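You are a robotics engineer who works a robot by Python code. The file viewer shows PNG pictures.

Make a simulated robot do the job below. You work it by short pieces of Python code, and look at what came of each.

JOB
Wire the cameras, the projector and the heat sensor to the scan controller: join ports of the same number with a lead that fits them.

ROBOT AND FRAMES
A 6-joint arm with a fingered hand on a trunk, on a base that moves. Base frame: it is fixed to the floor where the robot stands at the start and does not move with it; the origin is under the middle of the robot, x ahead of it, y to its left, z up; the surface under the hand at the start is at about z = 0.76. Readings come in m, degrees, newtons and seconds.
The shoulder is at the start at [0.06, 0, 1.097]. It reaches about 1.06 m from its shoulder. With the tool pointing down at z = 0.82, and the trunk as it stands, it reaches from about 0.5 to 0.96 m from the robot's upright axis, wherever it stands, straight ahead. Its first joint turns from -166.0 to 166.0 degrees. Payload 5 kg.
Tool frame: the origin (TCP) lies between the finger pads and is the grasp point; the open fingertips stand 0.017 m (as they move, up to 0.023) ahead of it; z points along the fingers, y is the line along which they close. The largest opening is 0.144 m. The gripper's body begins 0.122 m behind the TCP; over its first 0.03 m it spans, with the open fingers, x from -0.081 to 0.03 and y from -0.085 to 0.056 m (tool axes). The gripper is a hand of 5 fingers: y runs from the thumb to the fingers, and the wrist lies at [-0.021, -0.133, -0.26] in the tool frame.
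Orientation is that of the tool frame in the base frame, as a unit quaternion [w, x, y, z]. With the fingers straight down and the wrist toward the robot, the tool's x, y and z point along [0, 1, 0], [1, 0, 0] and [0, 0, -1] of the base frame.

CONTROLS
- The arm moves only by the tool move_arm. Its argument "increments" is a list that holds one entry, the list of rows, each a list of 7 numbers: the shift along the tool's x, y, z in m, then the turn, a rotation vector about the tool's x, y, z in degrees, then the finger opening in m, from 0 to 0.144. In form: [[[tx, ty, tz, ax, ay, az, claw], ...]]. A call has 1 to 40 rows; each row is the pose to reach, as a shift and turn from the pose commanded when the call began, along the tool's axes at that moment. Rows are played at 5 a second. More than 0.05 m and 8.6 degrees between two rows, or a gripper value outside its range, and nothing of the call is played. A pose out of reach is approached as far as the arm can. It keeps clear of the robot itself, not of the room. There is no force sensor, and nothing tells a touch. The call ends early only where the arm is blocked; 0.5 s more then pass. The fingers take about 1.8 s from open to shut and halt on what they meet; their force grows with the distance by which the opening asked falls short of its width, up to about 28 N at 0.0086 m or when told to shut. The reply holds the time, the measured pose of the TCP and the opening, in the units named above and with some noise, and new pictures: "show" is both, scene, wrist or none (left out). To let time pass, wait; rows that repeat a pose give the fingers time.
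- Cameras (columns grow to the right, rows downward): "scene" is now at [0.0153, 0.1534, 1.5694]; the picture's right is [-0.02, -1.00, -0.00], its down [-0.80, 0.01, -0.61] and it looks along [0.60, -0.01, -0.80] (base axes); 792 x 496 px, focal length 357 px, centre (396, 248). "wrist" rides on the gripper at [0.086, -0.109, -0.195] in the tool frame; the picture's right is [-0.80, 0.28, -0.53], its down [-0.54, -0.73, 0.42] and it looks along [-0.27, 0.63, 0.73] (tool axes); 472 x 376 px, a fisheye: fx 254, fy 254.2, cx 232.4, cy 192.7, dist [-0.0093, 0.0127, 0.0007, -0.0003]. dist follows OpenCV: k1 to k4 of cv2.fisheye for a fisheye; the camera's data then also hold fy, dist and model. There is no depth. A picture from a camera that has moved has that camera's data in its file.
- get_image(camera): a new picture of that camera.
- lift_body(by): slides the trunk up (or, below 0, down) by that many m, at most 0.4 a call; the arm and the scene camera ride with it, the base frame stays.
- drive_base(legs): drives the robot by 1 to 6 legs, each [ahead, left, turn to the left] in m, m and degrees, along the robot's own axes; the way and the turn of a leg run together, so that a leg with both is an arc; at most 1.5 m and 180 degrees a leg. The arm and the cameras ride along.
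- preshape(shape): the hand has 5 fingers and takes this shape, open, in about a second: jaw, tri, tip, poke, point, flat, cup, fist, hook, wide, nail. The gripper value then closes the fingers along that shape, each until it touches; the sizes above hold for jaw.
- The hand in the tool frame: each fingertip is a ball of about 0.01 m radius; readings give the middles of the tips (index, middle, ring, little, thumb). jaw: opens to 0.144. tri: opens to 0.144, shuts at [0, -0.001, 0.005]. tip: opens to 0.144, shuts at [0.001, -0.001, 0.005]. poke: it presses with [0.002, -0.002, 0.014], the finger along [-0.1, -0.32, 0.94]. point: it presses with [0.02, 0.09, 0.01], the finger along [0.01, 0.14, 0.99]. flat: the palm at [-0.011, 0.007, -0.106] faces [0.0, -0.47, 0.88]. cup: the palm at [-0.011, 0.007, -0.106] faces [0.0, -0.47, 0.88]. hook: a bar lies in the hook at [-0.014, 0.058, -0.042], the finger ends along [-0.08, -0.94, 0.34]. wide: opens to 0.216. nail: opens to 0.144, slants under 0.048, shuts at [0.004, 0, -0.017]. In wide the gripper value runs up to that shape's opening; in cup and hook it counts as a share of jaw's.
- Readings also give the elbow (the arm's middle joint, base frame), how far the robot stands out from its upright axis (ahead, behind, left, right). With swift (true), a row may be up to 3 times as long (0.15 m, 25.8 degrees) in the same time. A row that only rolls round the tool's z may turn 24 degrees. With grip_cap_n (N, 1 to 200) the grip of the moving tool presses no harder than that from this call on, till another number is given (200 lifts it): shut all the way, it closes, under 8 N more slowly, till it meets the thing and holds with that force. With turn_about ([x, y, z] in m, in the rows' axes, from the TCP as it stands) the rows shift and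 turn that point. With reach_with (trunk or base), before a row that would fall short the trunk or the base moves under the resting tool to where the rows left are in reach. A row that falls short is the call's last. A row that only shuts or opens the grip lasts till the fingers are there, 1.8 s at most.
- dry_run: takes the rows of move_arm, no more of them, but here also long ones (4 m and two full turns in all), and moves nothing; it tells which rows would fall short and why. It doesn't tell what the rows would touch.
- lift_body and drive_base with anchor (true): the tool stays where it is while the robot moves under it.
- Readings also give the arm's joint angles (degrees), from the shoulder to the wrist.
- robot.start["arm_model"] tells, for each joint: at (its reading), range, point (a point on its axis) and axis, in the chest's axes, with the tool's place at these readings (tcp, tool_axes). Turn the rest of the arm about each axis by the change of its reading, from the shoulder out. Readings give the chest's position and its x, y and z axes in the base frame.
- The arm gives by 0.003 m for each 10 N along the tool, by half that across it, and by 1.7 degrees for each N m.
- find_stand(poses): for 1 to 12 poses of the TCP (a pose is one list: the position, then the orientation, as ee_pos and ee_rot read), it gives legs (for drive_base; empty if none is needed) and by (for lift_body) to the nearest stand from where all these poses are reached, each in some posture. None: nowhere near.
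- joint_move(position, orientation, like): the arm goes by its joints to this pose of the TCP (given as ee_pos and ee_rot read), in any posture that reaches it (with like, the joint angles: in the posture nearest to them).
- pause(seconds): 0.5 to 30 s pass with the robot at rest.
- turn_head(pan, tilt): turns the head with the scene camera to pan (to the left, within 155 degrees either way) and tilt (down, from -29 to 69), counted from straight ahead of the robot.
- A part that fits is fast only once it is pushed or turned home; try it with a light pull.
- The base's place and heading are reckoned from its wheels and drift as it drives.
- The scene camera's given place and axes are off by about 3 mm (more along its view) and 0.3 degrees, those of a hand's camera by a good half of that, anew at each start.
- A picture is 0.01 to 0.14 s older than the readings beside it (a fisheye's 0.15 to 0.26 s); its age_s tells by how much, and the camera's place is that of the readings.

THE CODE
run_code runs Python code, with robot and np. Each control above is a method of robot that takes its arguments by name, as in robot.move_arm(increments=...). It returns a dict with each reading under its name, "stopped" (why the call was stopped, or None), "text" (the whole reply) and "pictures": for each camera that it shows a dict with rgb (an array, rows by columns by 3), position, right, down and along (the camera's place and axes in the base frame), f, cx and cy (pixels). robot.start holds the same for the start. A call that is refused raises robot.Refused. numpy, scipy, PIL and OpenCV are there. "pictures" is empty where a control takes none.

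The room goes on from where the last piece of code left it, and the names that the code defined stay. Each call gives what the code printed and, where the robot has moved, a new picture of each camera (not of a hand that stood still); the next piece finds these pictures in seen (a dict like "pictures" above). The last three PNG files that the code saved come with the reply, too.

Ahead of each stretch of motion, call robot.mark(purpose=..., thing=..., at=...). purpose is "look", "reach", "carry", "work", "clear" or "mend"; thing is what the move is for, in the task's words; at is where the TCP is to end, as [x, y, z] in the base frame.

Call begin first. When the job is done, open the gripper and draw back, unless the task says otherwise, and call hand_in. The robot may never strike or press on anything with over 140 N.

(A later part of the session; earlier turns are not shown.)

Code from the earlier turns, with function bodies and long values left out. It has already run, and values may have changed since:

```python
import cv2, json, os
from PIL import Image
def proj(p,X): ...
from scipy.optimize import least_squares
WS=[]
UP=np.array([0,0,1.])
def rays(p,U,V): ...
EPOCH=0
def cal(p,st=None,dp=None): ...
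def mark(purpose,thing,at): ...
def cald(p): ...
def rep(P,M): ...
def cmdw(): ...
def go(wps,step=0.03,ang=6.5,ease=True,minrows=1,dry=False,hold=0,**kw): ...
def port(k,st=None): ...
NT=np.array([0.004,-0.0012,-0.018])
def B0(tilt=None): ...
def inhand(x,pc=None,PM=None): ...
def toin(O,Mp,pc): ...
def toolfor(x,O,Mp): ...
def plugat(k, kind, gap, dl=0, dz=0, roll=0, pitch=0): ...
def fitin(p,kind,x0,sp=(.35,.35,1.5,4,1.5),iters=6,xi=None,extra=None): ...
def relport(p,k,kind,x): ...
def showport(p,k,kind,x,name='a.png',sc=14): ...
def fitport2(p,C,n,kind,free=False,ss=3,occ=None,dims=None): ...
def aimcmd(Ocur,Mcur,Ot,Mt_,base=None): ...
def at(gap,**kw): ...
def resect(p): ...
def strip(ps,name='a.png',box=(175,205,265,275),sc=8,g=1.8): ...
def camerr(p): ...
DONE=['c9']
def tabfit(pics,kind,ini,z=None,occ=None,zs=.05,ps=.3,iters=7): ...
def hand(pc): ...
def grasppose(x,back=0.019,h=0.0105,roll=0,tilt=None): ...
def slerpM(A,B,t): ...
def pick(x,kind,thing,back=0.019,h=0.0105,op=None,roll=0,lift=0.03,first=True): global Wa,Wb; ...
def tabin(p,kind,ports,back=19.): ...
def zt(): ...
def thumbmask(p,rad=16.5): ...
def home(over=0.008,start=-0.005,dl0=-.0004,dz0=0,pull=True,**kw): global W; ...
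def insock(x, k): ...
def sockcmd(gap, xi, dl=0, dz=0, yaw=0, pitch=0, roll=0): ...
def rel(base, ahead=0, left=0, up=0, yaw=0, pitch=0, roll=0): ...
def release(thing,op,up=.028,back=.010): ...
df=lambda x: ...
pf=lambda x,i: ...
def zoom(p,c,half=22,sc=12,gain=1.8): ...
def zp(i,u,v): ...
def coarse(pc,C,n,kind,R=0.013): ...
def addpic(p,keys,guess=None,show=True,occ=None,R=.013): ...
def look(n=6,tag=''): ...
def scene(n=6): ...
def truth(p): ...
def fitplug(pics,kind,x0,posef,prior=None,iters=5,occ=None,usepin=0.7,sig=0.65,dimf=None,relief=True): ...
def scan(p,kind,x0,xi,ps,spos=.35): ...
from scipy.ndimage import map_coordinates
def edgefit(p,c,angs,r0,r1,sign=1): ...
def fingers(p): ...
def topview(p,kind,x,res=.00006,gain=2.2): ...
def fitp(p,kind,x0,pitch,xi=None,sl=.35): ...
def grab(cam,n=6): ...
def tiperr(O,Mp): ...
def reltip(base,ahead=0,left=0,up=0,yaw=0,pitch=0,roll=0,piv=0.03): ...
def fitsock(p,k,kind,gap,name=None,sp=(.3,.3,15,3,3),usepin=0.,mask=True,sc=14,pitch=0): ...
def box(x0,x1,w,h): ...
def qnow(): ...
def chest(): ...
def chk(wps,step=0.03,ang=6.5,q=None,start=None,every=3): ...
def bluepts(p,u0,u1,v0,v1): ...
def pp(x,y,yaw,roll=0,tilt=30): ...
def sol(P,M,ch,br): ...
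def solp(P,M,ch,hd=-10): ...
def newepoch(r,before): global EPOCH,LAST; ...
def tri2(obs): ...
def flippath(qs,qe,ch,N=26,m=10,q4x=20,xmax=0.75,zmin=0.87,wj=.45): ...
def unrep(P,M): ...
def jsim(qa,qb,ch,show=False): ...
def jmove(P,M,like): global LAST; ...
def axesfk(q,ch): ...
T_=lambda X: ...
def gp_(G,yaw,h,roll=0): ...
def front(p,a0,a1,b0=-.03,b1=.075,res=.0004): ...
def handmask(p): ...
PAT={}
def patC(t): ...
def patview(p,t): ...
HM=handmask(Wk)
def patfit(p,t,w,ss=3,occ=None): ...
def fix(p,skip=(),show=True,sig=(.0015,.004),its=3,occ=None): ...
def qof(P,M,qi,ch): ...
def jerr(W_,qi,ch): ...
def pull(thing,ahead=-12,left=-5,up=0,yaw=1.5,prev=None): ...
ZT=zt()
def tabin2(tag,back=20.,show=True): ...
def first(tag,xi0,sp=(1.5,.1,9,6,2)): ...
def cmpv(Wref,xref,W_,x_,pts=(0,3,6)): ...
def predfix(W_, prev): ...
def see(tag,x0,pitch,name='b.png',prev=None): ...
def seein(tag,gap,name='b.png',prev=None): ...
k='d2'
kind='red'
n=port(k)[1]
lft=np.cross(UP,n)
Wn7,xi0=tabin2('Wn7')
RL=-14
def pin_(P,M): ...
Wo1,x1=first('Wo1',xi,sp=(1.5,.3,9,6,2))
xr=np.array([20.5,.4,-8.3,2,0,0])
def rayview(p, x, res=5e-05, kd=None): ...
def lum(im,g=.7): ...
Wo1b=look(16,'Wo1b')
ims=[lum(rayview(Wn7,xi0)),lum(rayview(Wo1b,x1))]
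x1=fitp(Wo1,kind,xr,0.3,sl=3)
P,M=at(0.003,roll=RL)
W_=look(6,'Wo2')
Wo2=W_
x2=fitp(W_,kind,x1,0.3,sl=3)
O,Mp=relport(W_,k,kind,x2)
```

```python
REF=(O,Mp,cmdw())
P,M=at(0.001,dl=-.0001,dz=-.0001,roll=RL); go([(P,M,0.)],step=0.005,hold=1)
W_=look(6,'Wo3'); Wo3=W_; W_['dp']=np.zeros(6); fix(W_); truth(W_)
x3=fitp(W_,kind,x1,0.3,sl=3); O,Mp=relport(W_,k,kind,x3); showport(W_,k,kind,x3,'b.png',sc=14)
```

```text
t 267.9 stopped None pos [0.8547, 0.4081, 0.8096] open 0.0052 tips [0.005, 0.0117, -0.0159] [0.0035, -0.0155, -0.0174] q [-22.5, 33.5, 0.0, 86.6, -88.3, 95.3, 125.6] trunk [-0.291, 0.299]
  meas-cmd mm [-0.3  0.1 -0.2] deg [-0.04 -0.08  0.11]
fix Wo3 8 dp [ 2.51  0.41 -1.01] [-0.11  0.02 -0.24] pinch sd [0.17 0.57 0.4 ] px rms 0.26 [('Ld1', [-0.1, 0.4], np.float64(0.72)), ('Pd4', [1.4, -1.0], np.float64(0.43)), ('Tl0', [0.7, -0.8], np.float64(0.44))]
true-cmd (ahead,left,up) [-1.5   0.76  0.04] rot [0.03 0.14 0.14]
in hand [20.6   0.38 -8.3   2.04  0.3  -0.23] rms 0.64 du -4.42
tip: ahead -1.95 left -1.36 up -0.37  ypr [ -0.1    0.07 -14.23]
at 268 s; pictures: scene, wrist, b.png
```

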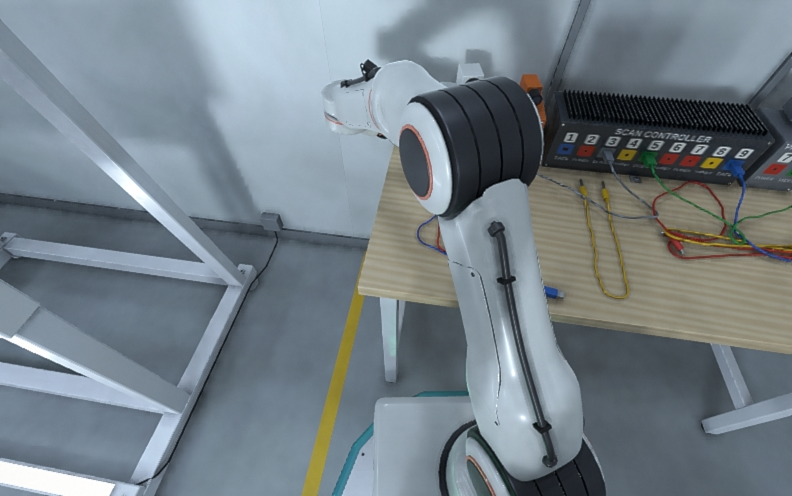

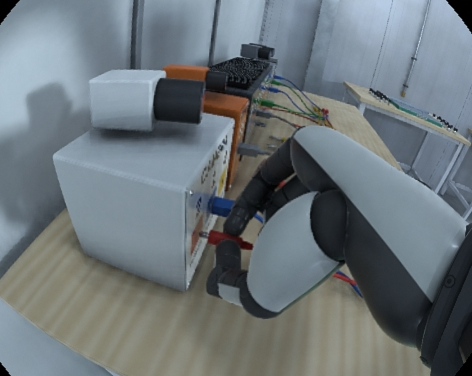

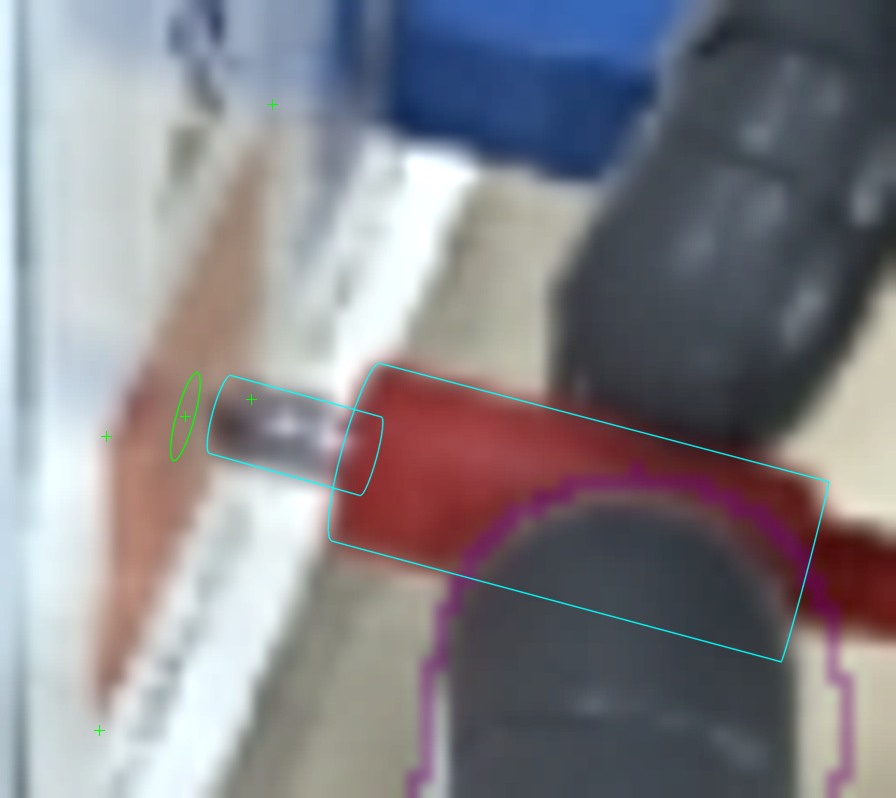

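```python
cand=[]
for p in WS:
    if p.get('ep')==EPOCH and p.get('dp') is not None:
        w_=cald(p); d=w_['position']-port('d2')[0]
        if np.linalg.norm(d)<0.36: cand.append(p); print(p['tag'],(np.array([d@n,d@lft,d[2]])*1e3).round(0),end=' | ')
ims=[np.array(Image.fromarray(p['rgb'])) for p in cand]
for im,p in zip(ims,cand): cv2.putText(im,p['tag'],(200,20),0,.6,(255,255,0),2)
while len(ims)%5: ims.append(ims[0]*0)
Image.fromarray(np.vstack([np.hstack(ims[i:i+5]) for i in range(0,len(ims),5)])).resize((1900,int(1900/2360*376*len(ims)/5))).save('a.png')
```

```text
g1_pre [ -96. -173.  160.] | g1_shut [ -77. -172.  147.] | g1_back [-187. -213.  173.] | d1_14 [-67.  65. 200.] | d1_3 [-49.  61. 201.] | d1_1 [-44.  61. 201.] | d1_in [-34.  65. 201.] | d1_in2 [-24.  64. 198.] | r1_pre [-144.   98.  219.] | r1_down [-77.  61. 147.] | r1_pre2 [-140.   14.  166.] | Wn1 [-140.   15.  166.] | Wn4 [-184.  -27.  155.] | Wn5 [-153.   -8.  157.] | Wn6 [-66. -24. 159.] | Wn7 [-60. -26. 146.] | Wo1 [-60. 158. 169.] | Wo1b [-60. 158. 169.] | Wo2 [-48. 153. 169.] | Wo3 [-46. 153. 168.] |
at 268 s; pictures: a.png
```

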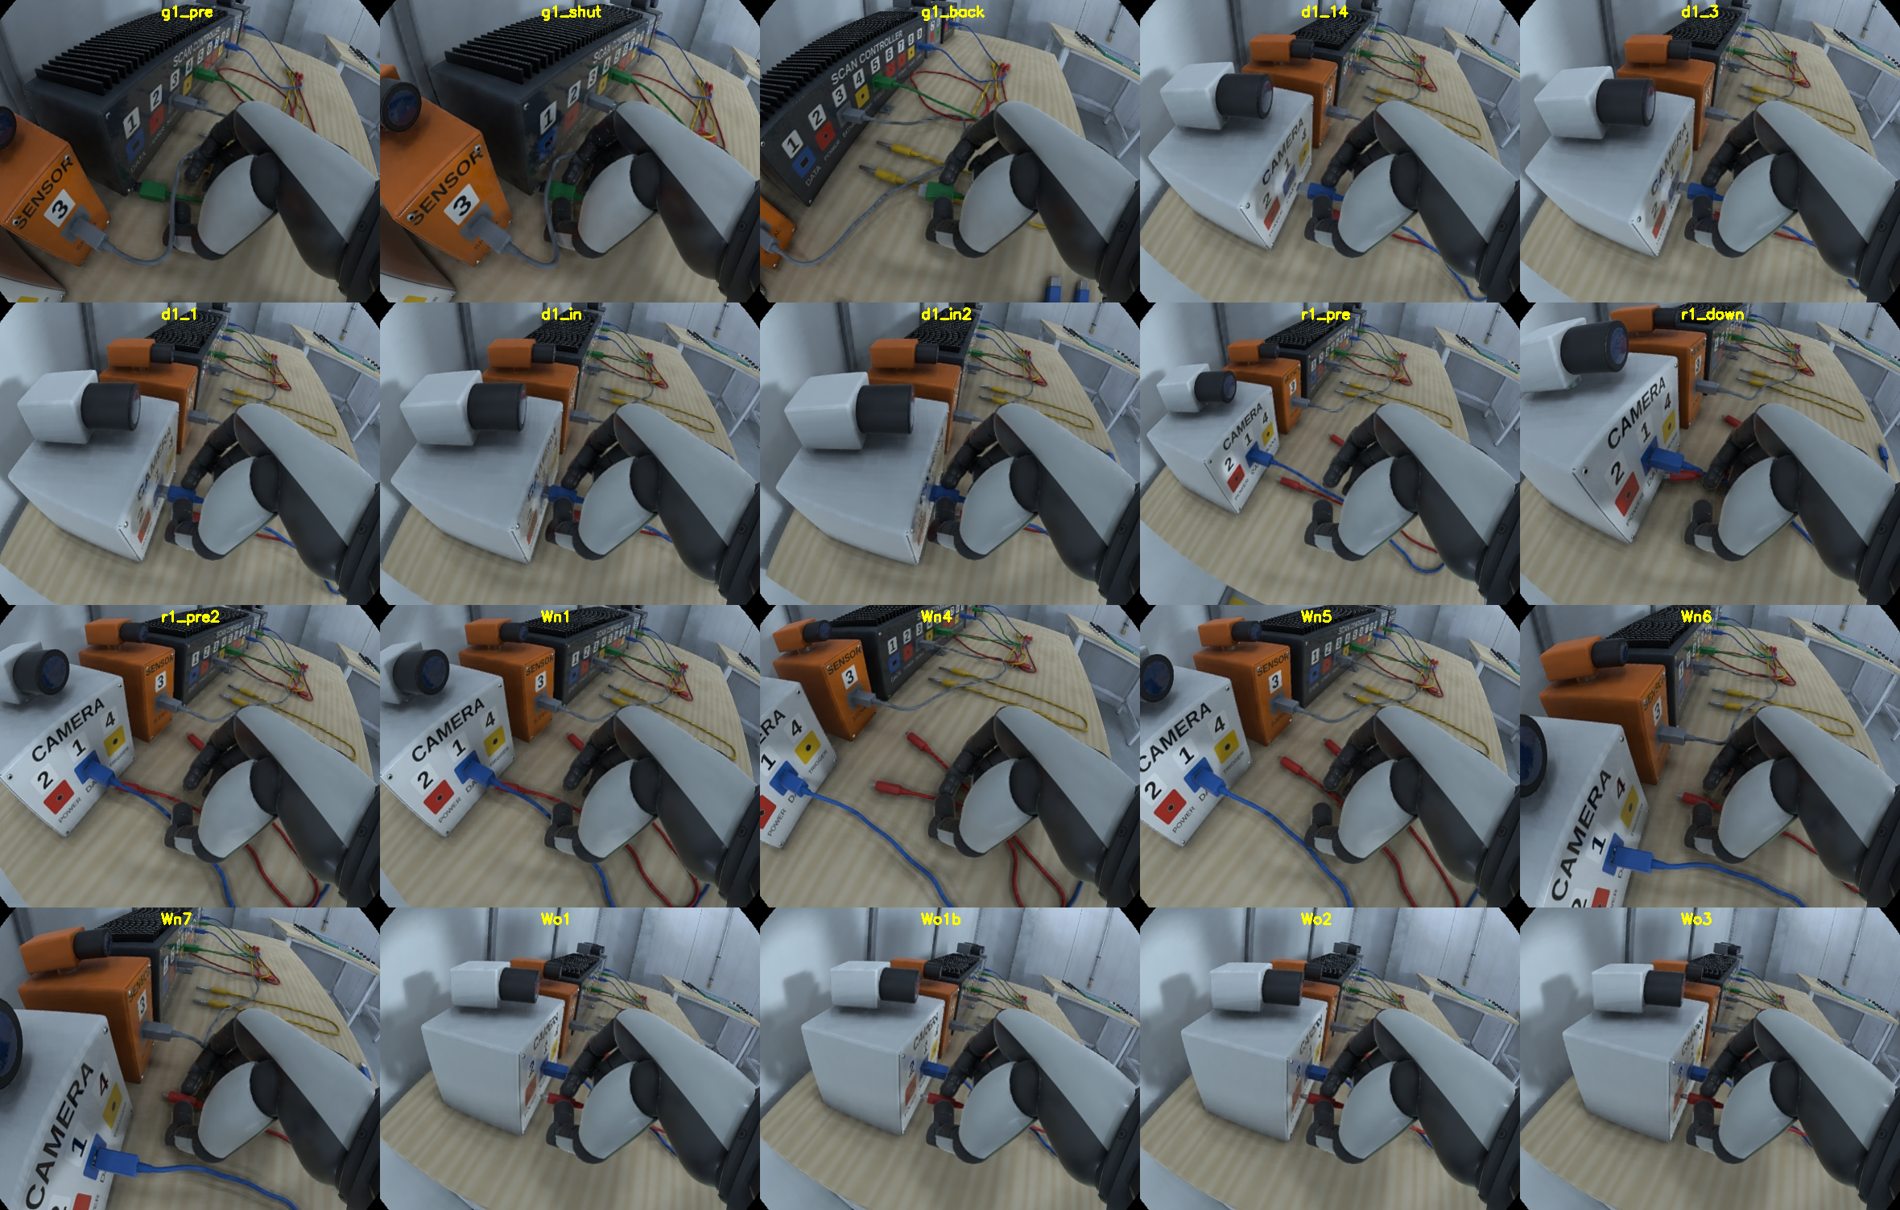

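```python
from scipy.ndimage import gaussian_filter as gf_
def letobs(p,skip=(),dmax=.36):
    w=cald(p); out=[]
    for nm,t in PAT.items():
        if nm in skip or (nm[0]=='P' and t['k'] in DONE): continue
        s,o=patview(p,t); C,nn,l=patC(t); D=np.linalg.norm(C-w['position'])
        if s*D<.055 or s<.3 or o>.35 or D>dmax: continue
        r=patfit(p,t,w)
        if r is None or r[2]<.4: continue
        out.append((nm,C,r[0],np.linalg.cholesky(np.linalg.inv(r[1])).T*(1 if r[2]>.8 else .4)))
    return out
def Y_(p): 
    y=p['rgb'].astype(np.float32)@np.array([.299,.587,.114],np.float32); y=np.log(y+15); return gf_(y,.7)-gf_(y,4)
def featsel(p,N=140):
    w=cald(p); y=Y_(p); U,V=np.meshgrid(np.arange(472),np.arange(376)); D=rays(w,U,V)
    m=(np.hypot(U-232,V-192)<255)&(U>8)&(U<463)&(V>8)&(V<367)&(cv2.dilate(HM.astype(np.uint8),np.ones((15,15)))==0)
    C,n5_=port('c5'); T=w['position']+D*((ZT-w['position'][2])/np.minimum(D[...,2],-1e-3))[...,None]; a=(T-C)@n5_; l=(T-C)@np.cross(UP,n5_)
    F=w['position']+D*(((C-w['position'])@n5_)/np.maximum(D@n5_,1e-3))[...,None]
    tab=(a<.004)&(a>-.46)&(abs(l)<.75); front=(F[...,2]>ZT-.004)&(F[...,2]<.885)&(D@n5_>1e-3)&(abs((F-C)@np.cross(UP,n5_))<.49)
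    m&=cv2.dilate((tab|front).astype(np.uint8),np.ones((7,7)))==0
    c=cv2.goodFeaturesToTrack(y,N,.004,7,mask=m.astype(np.uint8),blockSize=5).reshape(-1,2); return c.astype(float)
def track(p0,p1,uv,rho,h=5):
    w0,w1=cald(p0),cald(p1); y0,y1=Y_(p0),Y_(p1); g=np.stack(np.meshgrid(np.arange(-h,h+1),np.arange(-h,h+1)),-1).reshape(-1,2).astype(float); ww=np.exp(-(g**2).sum(1)/(2*(h*.6)**2))**.5; out=[]
    for c,r_ in zip(uv,rho):
        T=y0[(c[1]+g[:,1]).astype(int),(c[0]+g[:,0]).astype(int)]; D=rays(w0,c[0]+g[:,0],c[1]+g[:,1]); D/=np.linalg.norm(D,axis=-1,keepdims=True)
        q=proj(w1,w0['position']+D/r_); qc=q[len(q)//2]; A=np.stack([T*ww,ww],1); Pm=np.eye(len(T))-A@np.linalg.pinv(A)
        f_=lambda d:Pm@(map_coordinates(y1,[q[:,1]+d[1],q[:,0]+d[0]],order=1,mode='nearest')*ww)
        track.r=getattr(track,'r',3); ds=[(a,b) for a in np.arange(-track.r,track.r+.1,1.) for b in np.arange(-2,2.1,1.)]
        sc=[np.corrcoef(T,map_coordinates(y1,[q[:,1]+d[1],q[:,0]+d[0]],order=1,mode='nearest'))[0,1]-.002*np.hypot(*d) for d in ds]
        r=least_squares(f_,np.array(ds[int(np.nanargmax(sc))])+.01,max_nfev=10,diff_step=None)
        I=map_coordinates(y1,[q[:,1]+r.x[1],q[:,0]+r.x[0]],order=1,mode='nearest'); cc=np.corrcoef(T,I)[0,1]
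        cov=np.linalg.inv(r.jac.T@r.jac+1e-9*np.eye(2))*np.mean(r.fun**2)*10+np.eye(2)*.05**2
        out.append((qc+r.x,np.linalg.cholesky(np.linalg.inv(cov)).T*(cc>.85)))
    return np.array([o[0] for o in out]),np.array([o[1] for o in out])
def rho0(p,uv):
    w=cald(p); D=rays(w,uv[:,0],uv[:,1]); D/=np.linalg.norm(D,axis=-1,keepdims=True); C,n5_=port('c5'); out=[]
    for d in D:
        X=w['position']+d*((.9-w['position'][2])/min(d[2],-1e-3)); a=(X-C)@n5_; l=(X-C)@np.cross(UP,n5_)
        t=np.linalg.norm(X-w['position']) if (-.02<a<.2 and abs(l)<.55) else (min(2.,max(.15,(.16-(w['position']-C)@n5_)/(d@n5_))) if d@n5_>.05 else 2.)
        out.append(1/t)
    return np.array(out)
def multi(ps,ref=0,skip=(),show=True):
    p0=ps[ref]; uv=featsel(p0); rho=rho0(p0,uv); r00=rho.copy(); LO=[letobs(p,skip) for p in ps]; m=len(ps); oth=[i for i in range(m) if i!=ref]
    for it in range(3):
        track.r=7 if it==0 else 1; TR=[track(p0,ps[i],uv,rho) for i in oth]
        def res(x):
            dps=x[:6*m].reshape(m,6); rh=x[6*m:]; ws=[cal(p,dp=d) for p,d in zip(ps,dps)]; D=rays(ws[ref],uv[:,0],uv[:,1]); D/=np.linalg.norm(D,axis=-1,keepdims=True)
            o=[(dps/np.r_[[.0015]*3,[.004]*3]).ravel()]
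            for w_,lo in zip(ws,LO): o+= [G@(proj(w_,C)-z) for _,C,z,G in lo]
            res.n=sum(len(a) for a in o); o.append((rh-r00)/(.4*r00+.3))
            for i,(z,G) in zip(oth,TR): o.append(np.einsum('nij,nj->ni',G,proj(ws[i],ws[i]['position']+D+rh[:,None]*(ws[ref]['position']-ws[i]['position']))-z).ravel())
            return np.concatenate(o)
        def jac(x):
            f0=res(x); J=np.zeros((len(f0),len(x))); N=len(uv)
            for j in range(6*m): y=x.copy(); y[j]+=1e-6; J[:,j]=(res(y)-f0)/1e-6
            y=x.copy(); y[6*m:]+=1e-4; d=(res(y)-f0)/1e-4; idx=np.r_[np.arange(N),np.tile(np.repeat(np.arange(N),2),len(oth))]; J[res.n+np.arange(len(idx)),6*m+idx]=d[res.n:]; return J
        r=least_squares(res,np.r_[np.concatenate([p['dp'] for p in ps]),rho],jac=jac,x_scale='jac',loss='cauchy',f_scale=2.,max_nfev=25)
        rho=np.maximum(r.x[6*m:],.05)
        for p,d in zip(ps,r.x[:6*m].reshape(m,6)): p['dp']=d.copy()
    cov=np.linalg.inv(r.jac.T@r.jac)
    if show:
        e=r.fun[res.n+len(uv):]; print('feats',len(uv),'used',[(G[:,0,0]>0).sum() for z,G in TR],'med|e| %.2f'%np.median(abs(e[e!=0])),'let',[[o[0] for o in lo] for lo in LO])
        for i,p in enumerate(ps):
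            def pp(d): P,M=hand(cal(p,dp=d)); return (P+M@NT)@np.stack([n,lft,UP],1)
            Jp=np.stack([(pp(p['dp']+1e-5*e_)-pp(p['dp']))/1e-5 for e_ in np.eye(6)],1); print(p['tag'],'sd',(np.sqrt(np.diag(Jp@cov[6*i:6*i+6,6*i:6*i+6]@Jp.T))*1e3).round(2),end=' '); truth(p)
    multi.uv,multi.rho=uv,rho
import time; t0=time.time()
sv=[p['dp'].copy() for p in (Wo1,Wo2,Wo3)]
multi([Wo1,Wo2,Wo3],ref=1); print(time.time()-t0)
for p,x in ((Wo1,x1),(Wo2,x1),(Wo3,x3)): relport(p,k,kind,x)
im=cv2.resize(Wo2['rgb'],None,fx=3,fy=3,interpolation=cv2.INTER_CUBIC)
for c,r_ in zip(multi.uv,multi.rho): cv2.putText(im,'%d'%(100/r_),(int(c[0]*3),int(c[1]*3)),0,.4,(255,255,0),1); cv2.circle(im,(int(c[0]*3+1),int(c[1]*3+1)),2,(255,0,0))
Image.fromarray(im).save('a.png')
```

```text
feats 140 used [np.int64(106), np.int64(129)] med|e| 4.10 let [['Ld2', 'Pd2', 'Ld1', 'Ld4', 'Tl0', 'Tl1'], ['Ld2', 'Pd2', 'Ld1', 'Ld4', 'Pd4', 'Tl0', 'Tl1'], ['Ld2', 'Pd2', 'Ld1', 'Ld4', 'Pd4', 'Tl0', 'Tl1']]
Wo1 sd [0.14 0.34 0.29] true-cmd (ahead,left,up) [0.33 3.05 1.39] rot [-0.01 -0.1   0.05]
Wo2 sd [0.12 0.34 0.28] true-cmd (ahead,left,up) [-0.84  1.89  0.45] rot [0.17 0.2  0.17]
Wo3 sd [0.13 0.35 0.28] true-cmd (ahead,left,up) [-1.48  0.81 -0.04] rot [0.04 0.14 0.14]
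9.925997257232666
tip: ahead -13.61 left 4.43 up -0.55  ypr [  1.58  -0.49 -14.14]
tip: ahead -4.29 left -1.07 up -1.20  ypr [  0.12  -0.3  -13.81]
tip: ahead -1.92 left -1.30 up -0.45  ypr [ -0.09   0.07 -14.21]
at 268 s; pictures: a.png
```

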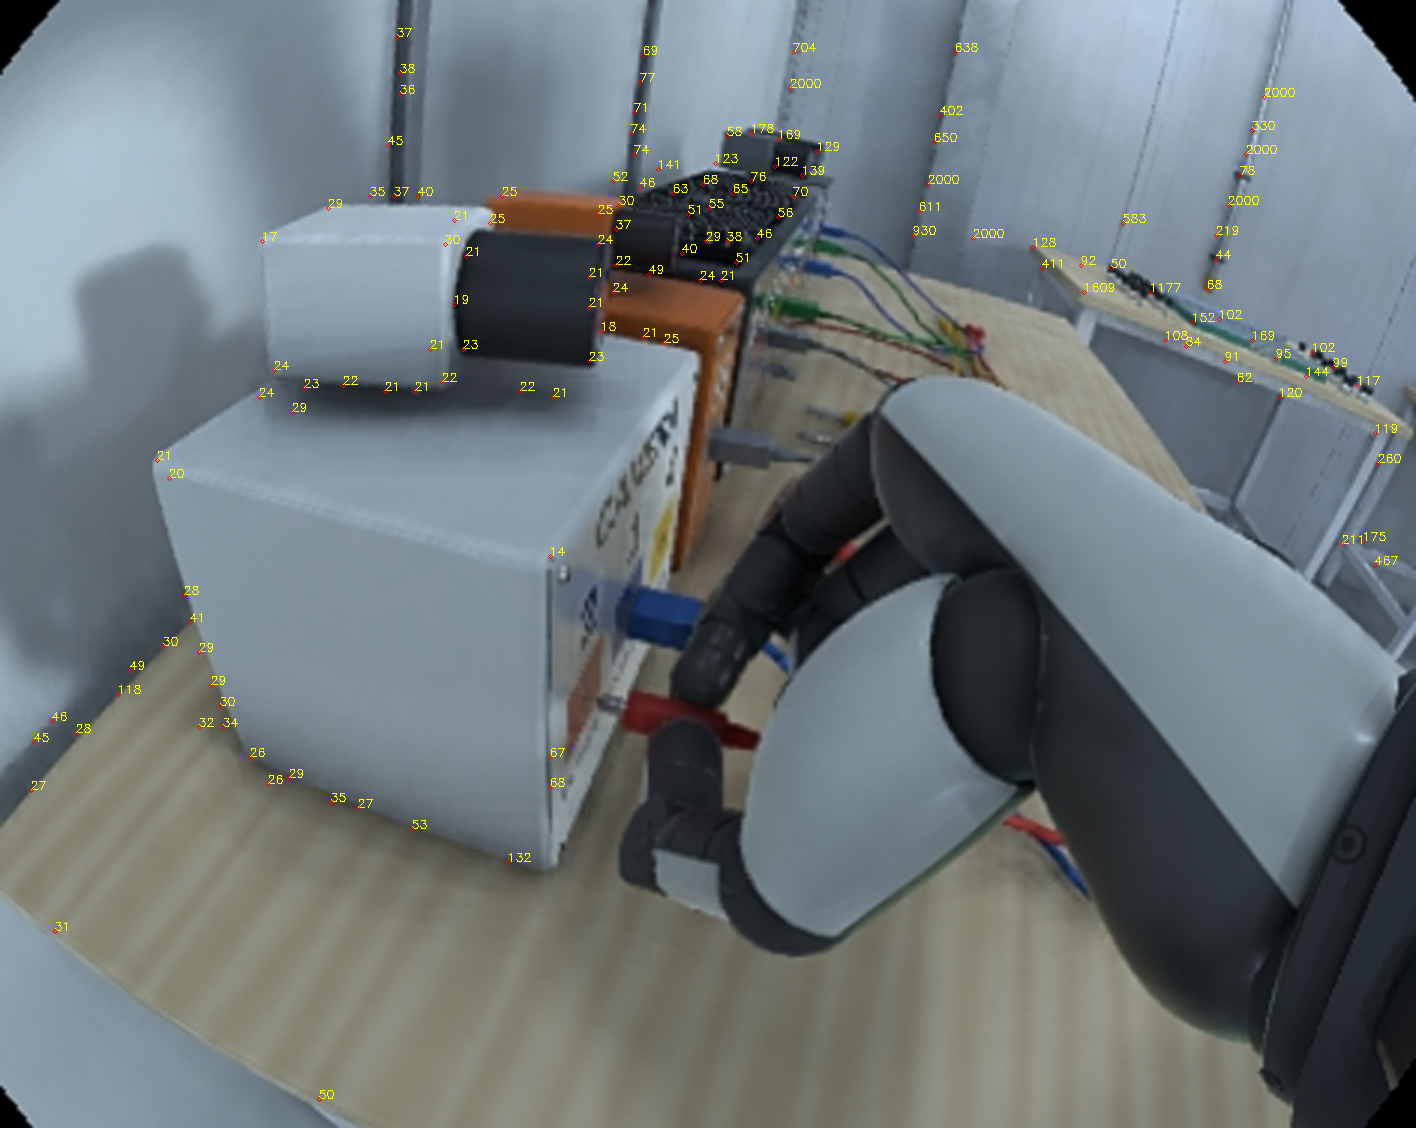

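```python
def multi(ps,ref=0,skip=(),show=True):
    p0=ps[ref]; uv=featsel(p0); rho=rho0(p0,uv); r00=rho.copy(); LO=[letobs(p,skip) for p in ps]; m=len(ps); oth=[i for i in range(m) if i!=ref]; N=len(uv)
    for it in range(3):
        track.r=7 if it==0 else 1; TR=[track(p0,ps[i],uv,rho) for i in oth]
        def res(x):
            dps=x[:6*m].reshape(m,6); rh=x[6*m:]; ws=[cal(p,dp=d) for p,d in zip(ps,dps)]; D=rays(ws[ref],uv[:,0],uv[:,1]); D/=np.linalg.norm(D,axis=-1,keepdims=True)
            o=[(dps/np.r_[[.0015]*3,[.004]*3]).ravel()]
            for w_,lo in zip(ws,LO): o+= [G@(proj(w_,C)-z) for _,C,z,G in lo]
            res.n=sum(len(a) for a in o); o.append((rh-r00)/(.4*r00+.3))
            for i,(z,G) in zip(oth,TR): o.append(np.einsum('nij,nj->ni',G,proj(ws[i],ws[i]['position']+D+rh[:,None]*(ws[ref]['position']-ws[i]['position']))-z).ravel())
            return np.concatenate(o)
        def jac(x):
            f0=res(x); J=np.zeros((len(f0),len(x)))
            for j in range(6*m): y=x.copy(); y[j]+=1e-6; J[:,j]=(res(y)-f0)/1e-6
            y=x.copy(); y[6*m:]+=1e-4; d=(res(y)-f0)/1e-4; idx=np.r_[np.arange(N),np.tile(np.repeat(np.arange(N),2),len(oth))]; J[res.n+np.arange(len(idx)),6*m+idx]=d[res.n:]; return f0,J
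        x=np.r_[np.concatenate([p['dp'] for p in ps]),rho]
        for s in ([30,20,10,6,4,3,2,2] if it==0 else [6,3,2,2,2,2]):
            f0,J=jac(x); wt=1/(1+(f0/s)**2); wt[:6*m]=1; H=J.T@(J*wt[:,None]); x=x-np.linalg.solve(H,J.T@(f0*wt))
        rho=np.maximum(x[6*m:],.05)
        for p,d in zip(ps,x[:6*m].reshape(m,6)): p['dp']=d.copy()
    cov=np.linalg.inv(H); fun=res(x)
    if show:
        e=fun[res.n+N:]; print('used',[int((G[:,0,0]>0).sum()) for z,G in TR],'med|e| %.2f'%np.median(abs(e[e!=0])),'letter med %.2f'%np.median(abs(fun[6*m:res.n])),[len(lo) for lo in LO])
        for i,p in enumerate(ps):
            def pp(d): P,M=hand(cal(p,dp=d)); return (P+M@NT)@np.stack([n,lft,UP],1)
            Jp=np.stack([(pp(p['dp']+1e-5*e_)-pp(p['dp']))/1e-5 for e_ in np.eye(6)],1); print(p['tag'],'sd',(np.sqrt(np.diag(Jp@cov[6*i:6*i+6,6*i:6*i+6]@Jp.T))*1e3).round(2),end=' '); truth(p)
    multi.uv,multi.rho=uv,rho
multi([Wo1,Wo2,Wo3],ref=1)
for p,x in ((Wo1,x1),(Wo2,x1),(Wo3,x3)): relport(p,k,kind,x)
im=cv2.resize(Wo2['rgb'],None,fx=3,fy=3,interpolation=cv2.INTER_CUBIC)
for c,r_ in zip(multi.uv,multi.rho): cv2.putText(im,'%d'%(100/r_),(int(c[0]*3),int(c[1]*3)),0,.4,(255,255,0),1); cv2.circle(im,(int(c[0]*3+1),int(c[1]*3+1)),2,(255,0,0))
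Image.fromarray(im).save('a.png')
```

```text
used [125, 130] med|e| 0.29 letter med 0.53 [6, 7, 8]
Wo1 sd [0.14 0.33 0.27] true-cmd (ahead,left,up) [0.6  2.14 0.94] rot [ 0.09 -0.13  0.08]
Wo2 sd [0.11 0.31 0.26] true-cmd (ahead,left,up) [-0.81  2.21  0.48] rot [-0.15  0.13  0.05]
Wo3 sd [0.12 0.32 0.26] true-cmd (ahead,left,up) [-1.79  1.78  0.61] rot [-0.03  0.26  0.08]
tip: ahead -13.34 left 3.55 up -0.99  ypr [  1.62  -0.46 -14.04]
tip: ahead -4.26 left -0.86 up -1.13  ypr [ -0.    -0.23 -14.12]
tip: ahead -2.25 left -0.37 up 0.14  ypr [ -0.16  -0.04 -14.29]
at 268 s; pictures: a.png
```

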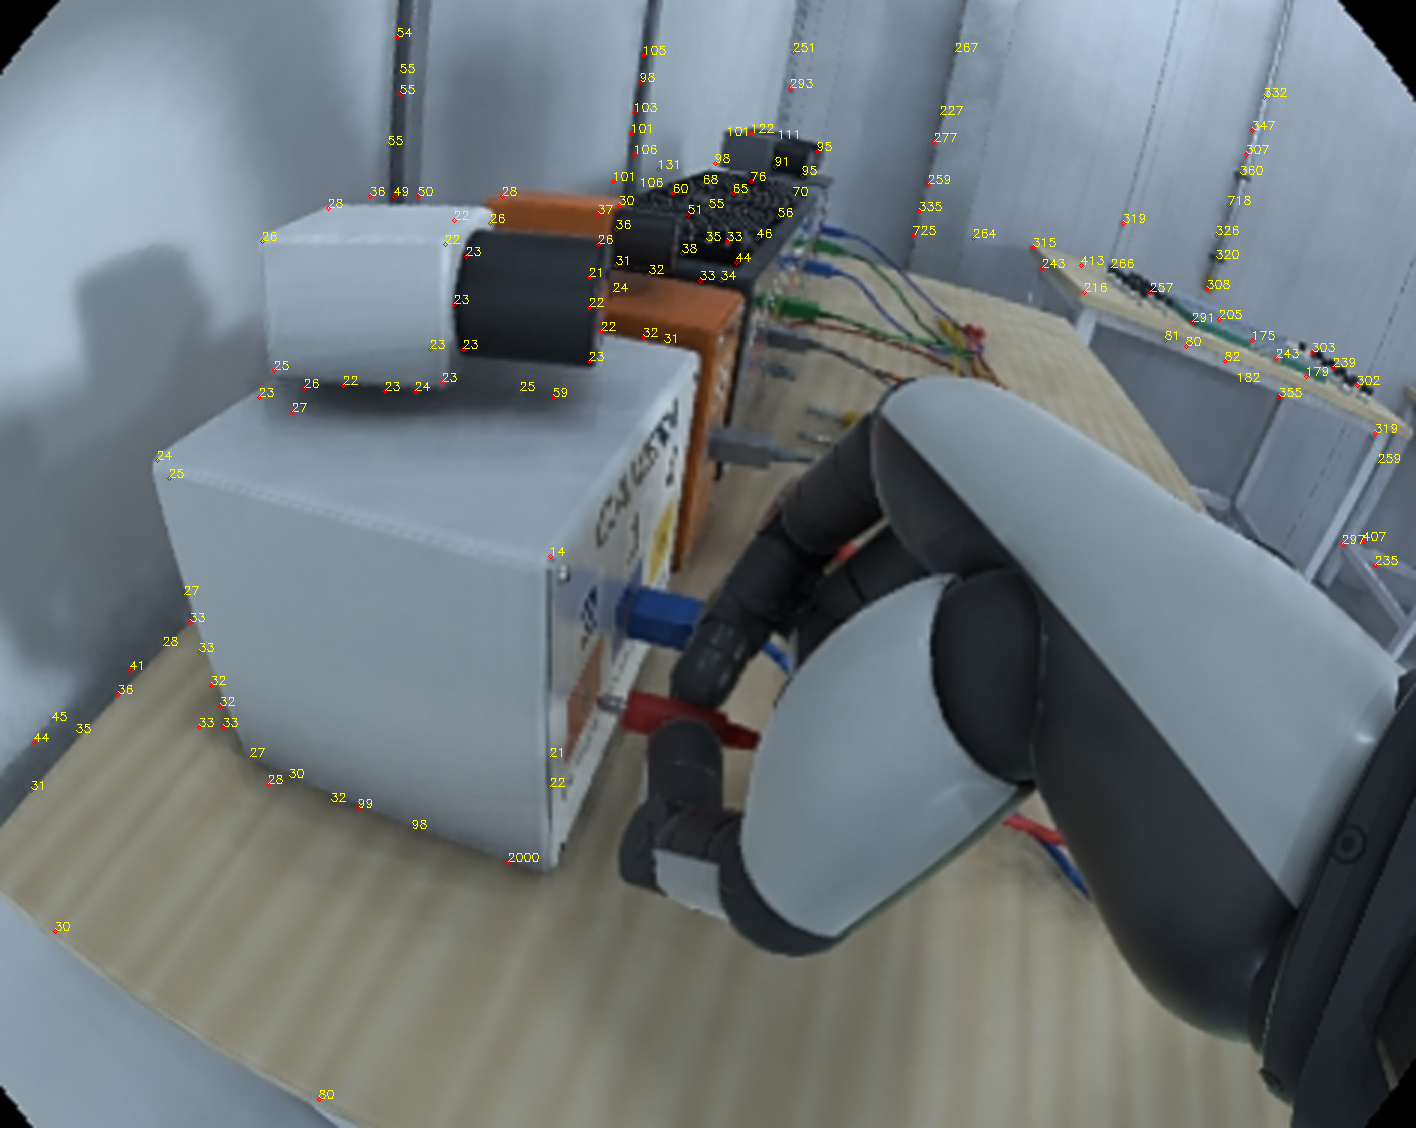

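```python
P,M=rel(cmdw(),ahead=5.2,left=0.45,up=-0.1); mark('work','red plug into camera port 2',P+n*.007)
go([(P,M,0.)],step=0.003,hold=1)
Wo4=look(6,'Wo4'); Wo4['dp']=np.zeros(6); predfix(Wo4,Wo3)
multi([Wo1,Wo2,Wo3,Wo4],ref=1)
x4=fitp(Wo4,kind,x3,0.3,sl=3); relport(Wo4,k,kind,x4); showport(Wo4,k,kind,x4,'b.png',sc=14)
strip([Wo3,Wo4],'a.png',box=(185,207,260,265),sc=10)
```

```text
t 269.0 stopped None pos [0.8595, 0.4078, 0.8082] open 0.0058 tips [0.0052, 0.0111, -0.0153] [0.0035, -0.0155, -0.0174] q [-22.3, 34.1, 0.0, 85.8, -88.4, 95.2, 125.3] trunk [-0.291, 0.299]
  meas-cmd mm [-0.7  0.2 -1.5] deg [-0.04 -0.08  0.11]
used [123, 129, 126] med|e| 0.45 letter med 0.38 [7, 7, 8, 5]
Wo1 sd [0.13 0.31 0.25] true-cmd (ahead,left,up) [0.59 1.91 0.94] rot [ 0.03 -0.09  0.06]
Wo2 sd [0.1  0.3  0.24] true-cmd (ahead,left,up) [-0.86  2.21  0.52] rot [-0.21  0.17 -0.01]
Wo3 sd [0.11 0.31 0.25] true-cmd (ahead,left,up) [-1.76  1.73  0.61] rot [-0.09  0.31  0.03]
Wo4 sd [0.11 0.31 0.24] true-cmd (ahead,left,up) [-2.52  1.98 -0.11] rot [-0.11  0.03  0.02]
in hand [19.72  0.4  -8.3   2.14  0.3  -0.31] rms 0.68 du -3.87
tip: ahead 1.38 left 0.30 up -0.58  ypr [ -0.12   0.16 -14.45]
at 269 s; pictures: scene, wrist, b.png, a.png
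```

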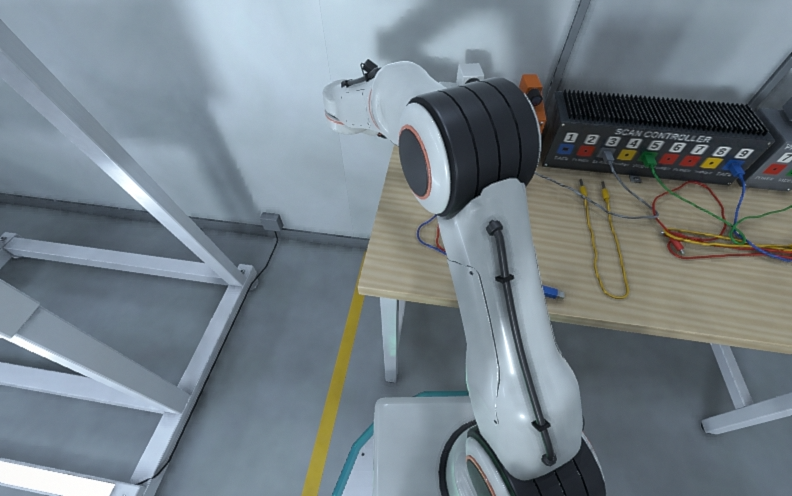

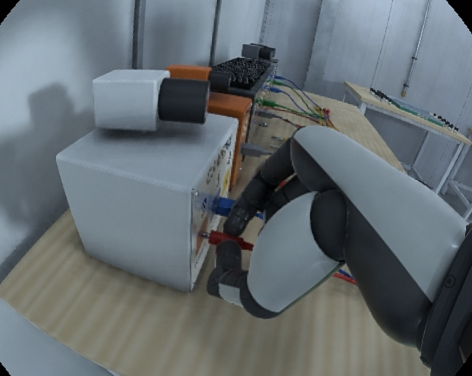

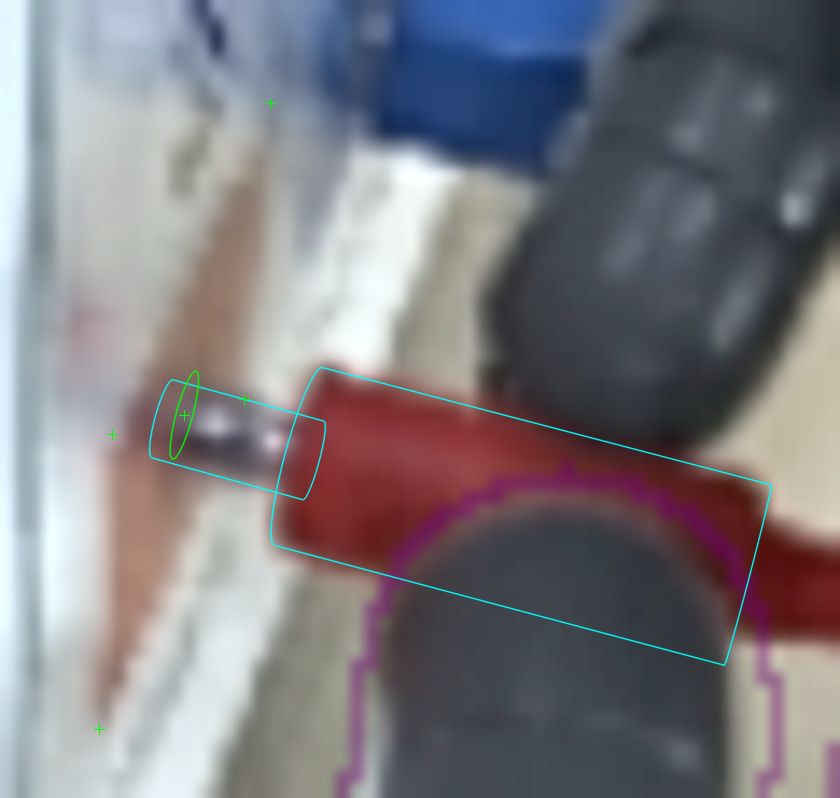

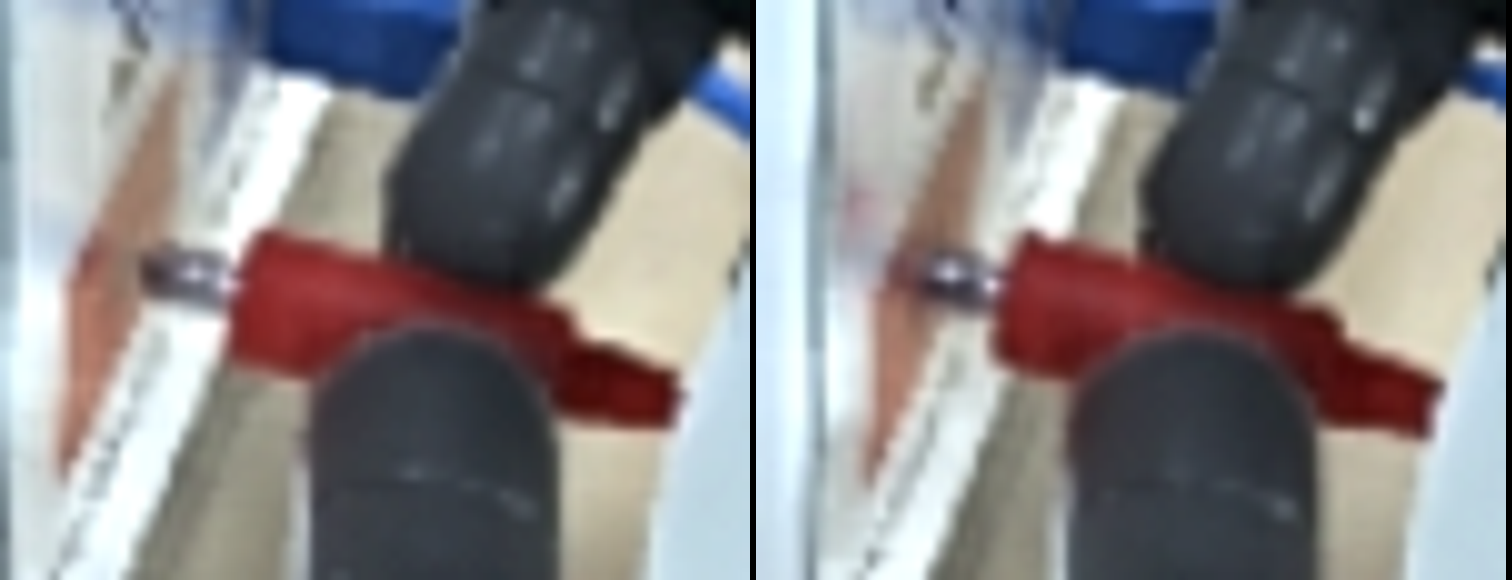

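```python
P,M=rel(cmdw(),ahead=4,left=0.3,up=0.7)
go([(P,M,0.)],step=0.002,hold=1,grip_cap_n=16)
def nxt(tag,prev,ps,x0,pitch=0.3,name='b.png'):
    W_=look(6,tag); W_['dp']=np.zeros(6); predfix(W_,prev); multi(ps+[W_],ref=min(1,len(ps)-1),skip=['P'+k] if k!='d2' else [],show=False); truth(W_)
    x=fitp(W_,kind,x0,pitch,sl=3); O,Mp=relport(W_,k,kind,x); showport(W_,k,kind,x,name,sc=12)
    strip([prev,W_],'a.png',box=(185,207,260,265),sc=10); return W_,x,(O,Mp,cmdw())
Wo5,x5,_=nxt('Wo5',Wo4,[Wo1,Wo2,Wo4],x4)
```

```text
t 270.3 stopped None pos [0.8618, 0.4082, 0.8095] open 0.0051 tips [0.0052, 0.0111, -0.0153] [0.0027, -0.015, -0.0184] q [-22.2, 34.4, 0.0, 85.2, -88.4, 95.3, 125.0] trunk [-0.291, 0.299]
  meas-cmd mm [-2.4  1.  -0.9] deg [-0.04 -0.08  0.11]
true-cmd (ahead,left,up) [-3.68  1.73 -0.1 ] rot [-0.11 -0.02  0.07]
in hand [18.94  0.42 -8.3   2.53  0.3  -0.45] rms 0.71 du -3.50
tip: ahead 3.44 left 0.58 up 0.10  ypr [  0.3    0.12 -14.59]
at 270 s; pictures: scene, wrist, b.png, a.png
```

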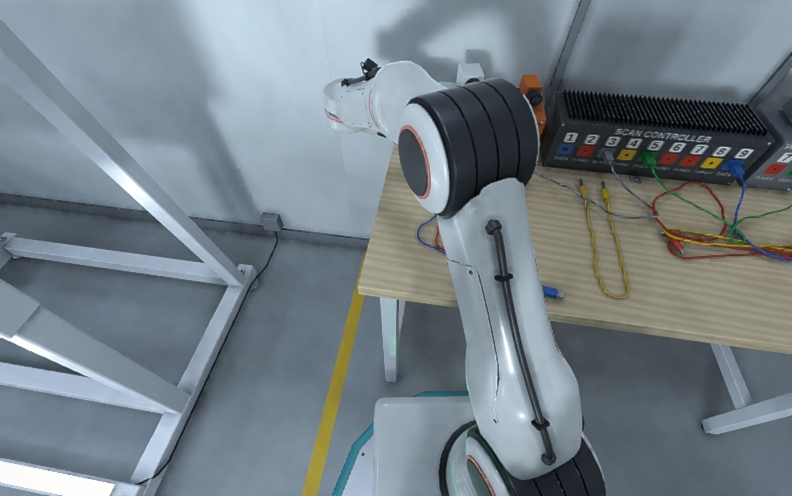

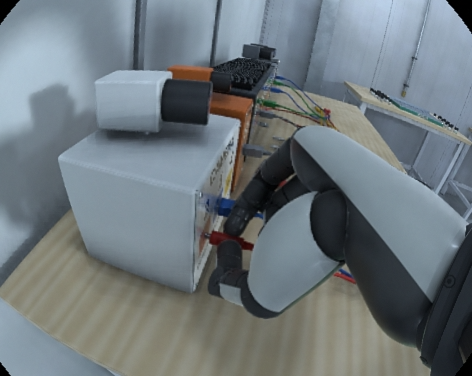

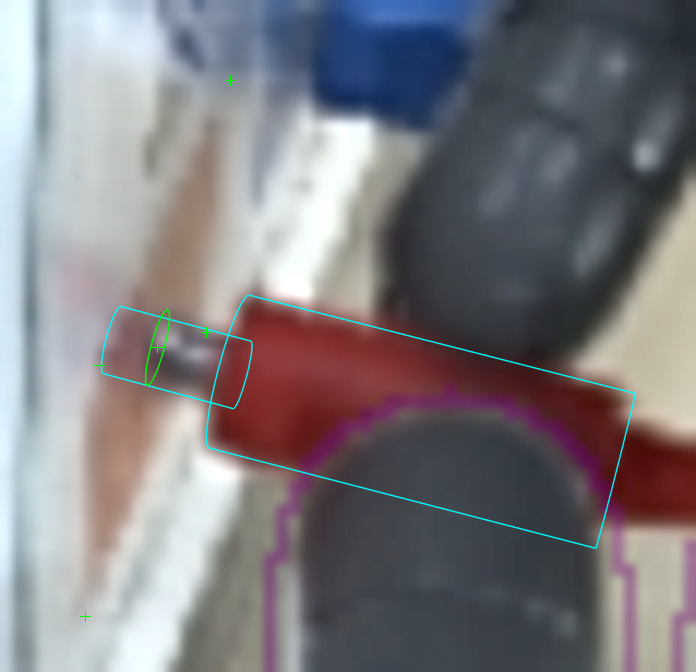

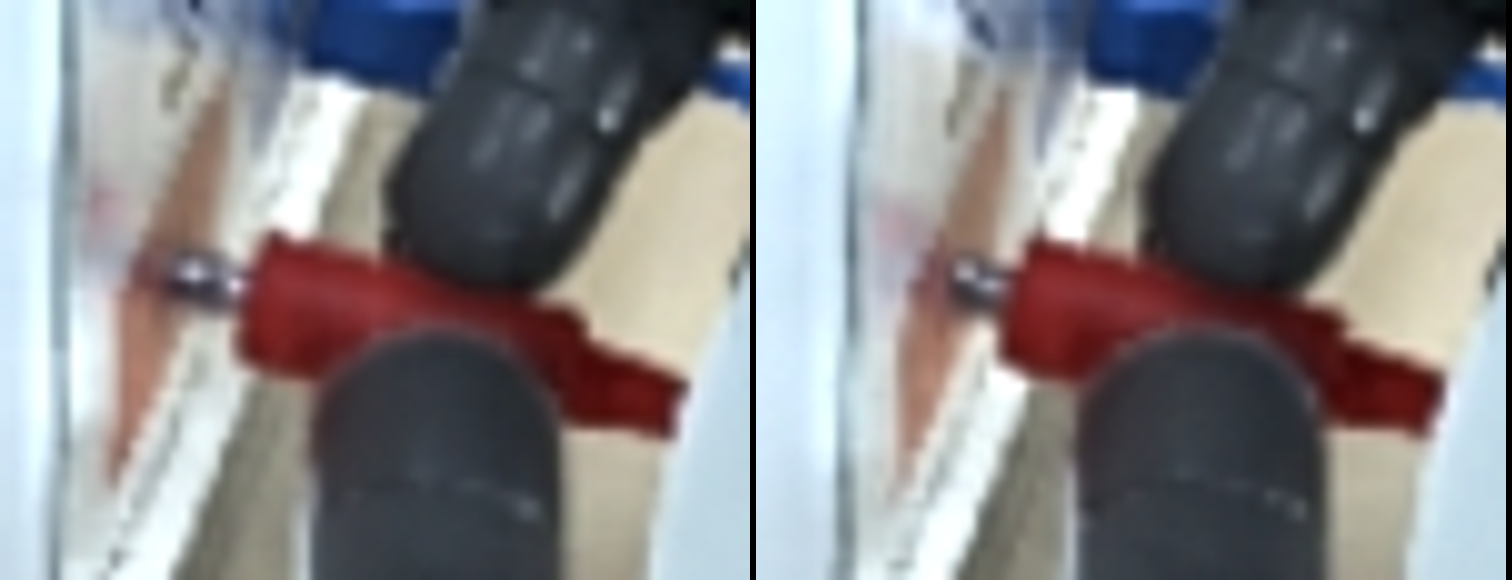

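```python
P,M=rel(cmdw(),ahead=9,left=0.8,up=0.3,yaw=-0.6)
go([(P,M,0.)],step=0.003,hold=1,grip_cap_n=20)
Wo6,x6,_=nxt('Wo6',Wo5,[Wo1,Wo2,Wo5],x5)
```

```text
t 271.7 stopped None pos [0.8685, 0.4061, 0.8102] open 0.0048 tips [0.006, 0.012, -0.0163] [0.0004, -0.0141, -0.018] q [-21.9, 35.9, 0.0, 82.7, -88.5, 96.5, 123.5] trunk [-0.291, 0.299]
  meas-cmd mm [-4.6 -0.3 -0.5] deg [-0.12  0.3  -0.2 ]
true-cmd (ahead,left,up) [-4.9   0.3  -0.77] rot [-0.07  0.23 -0.02]
in hand [19.84 -0.25 -8.29  5.63  0.3  -0.64] rms 0.66 du -1.12
tip: ahead 12.01 left 0.50 up -0.61  ypr [  2.62  -0.89 -14.7 ]
at 272 s; pictures: scene, wrist, b.png, a.png
```

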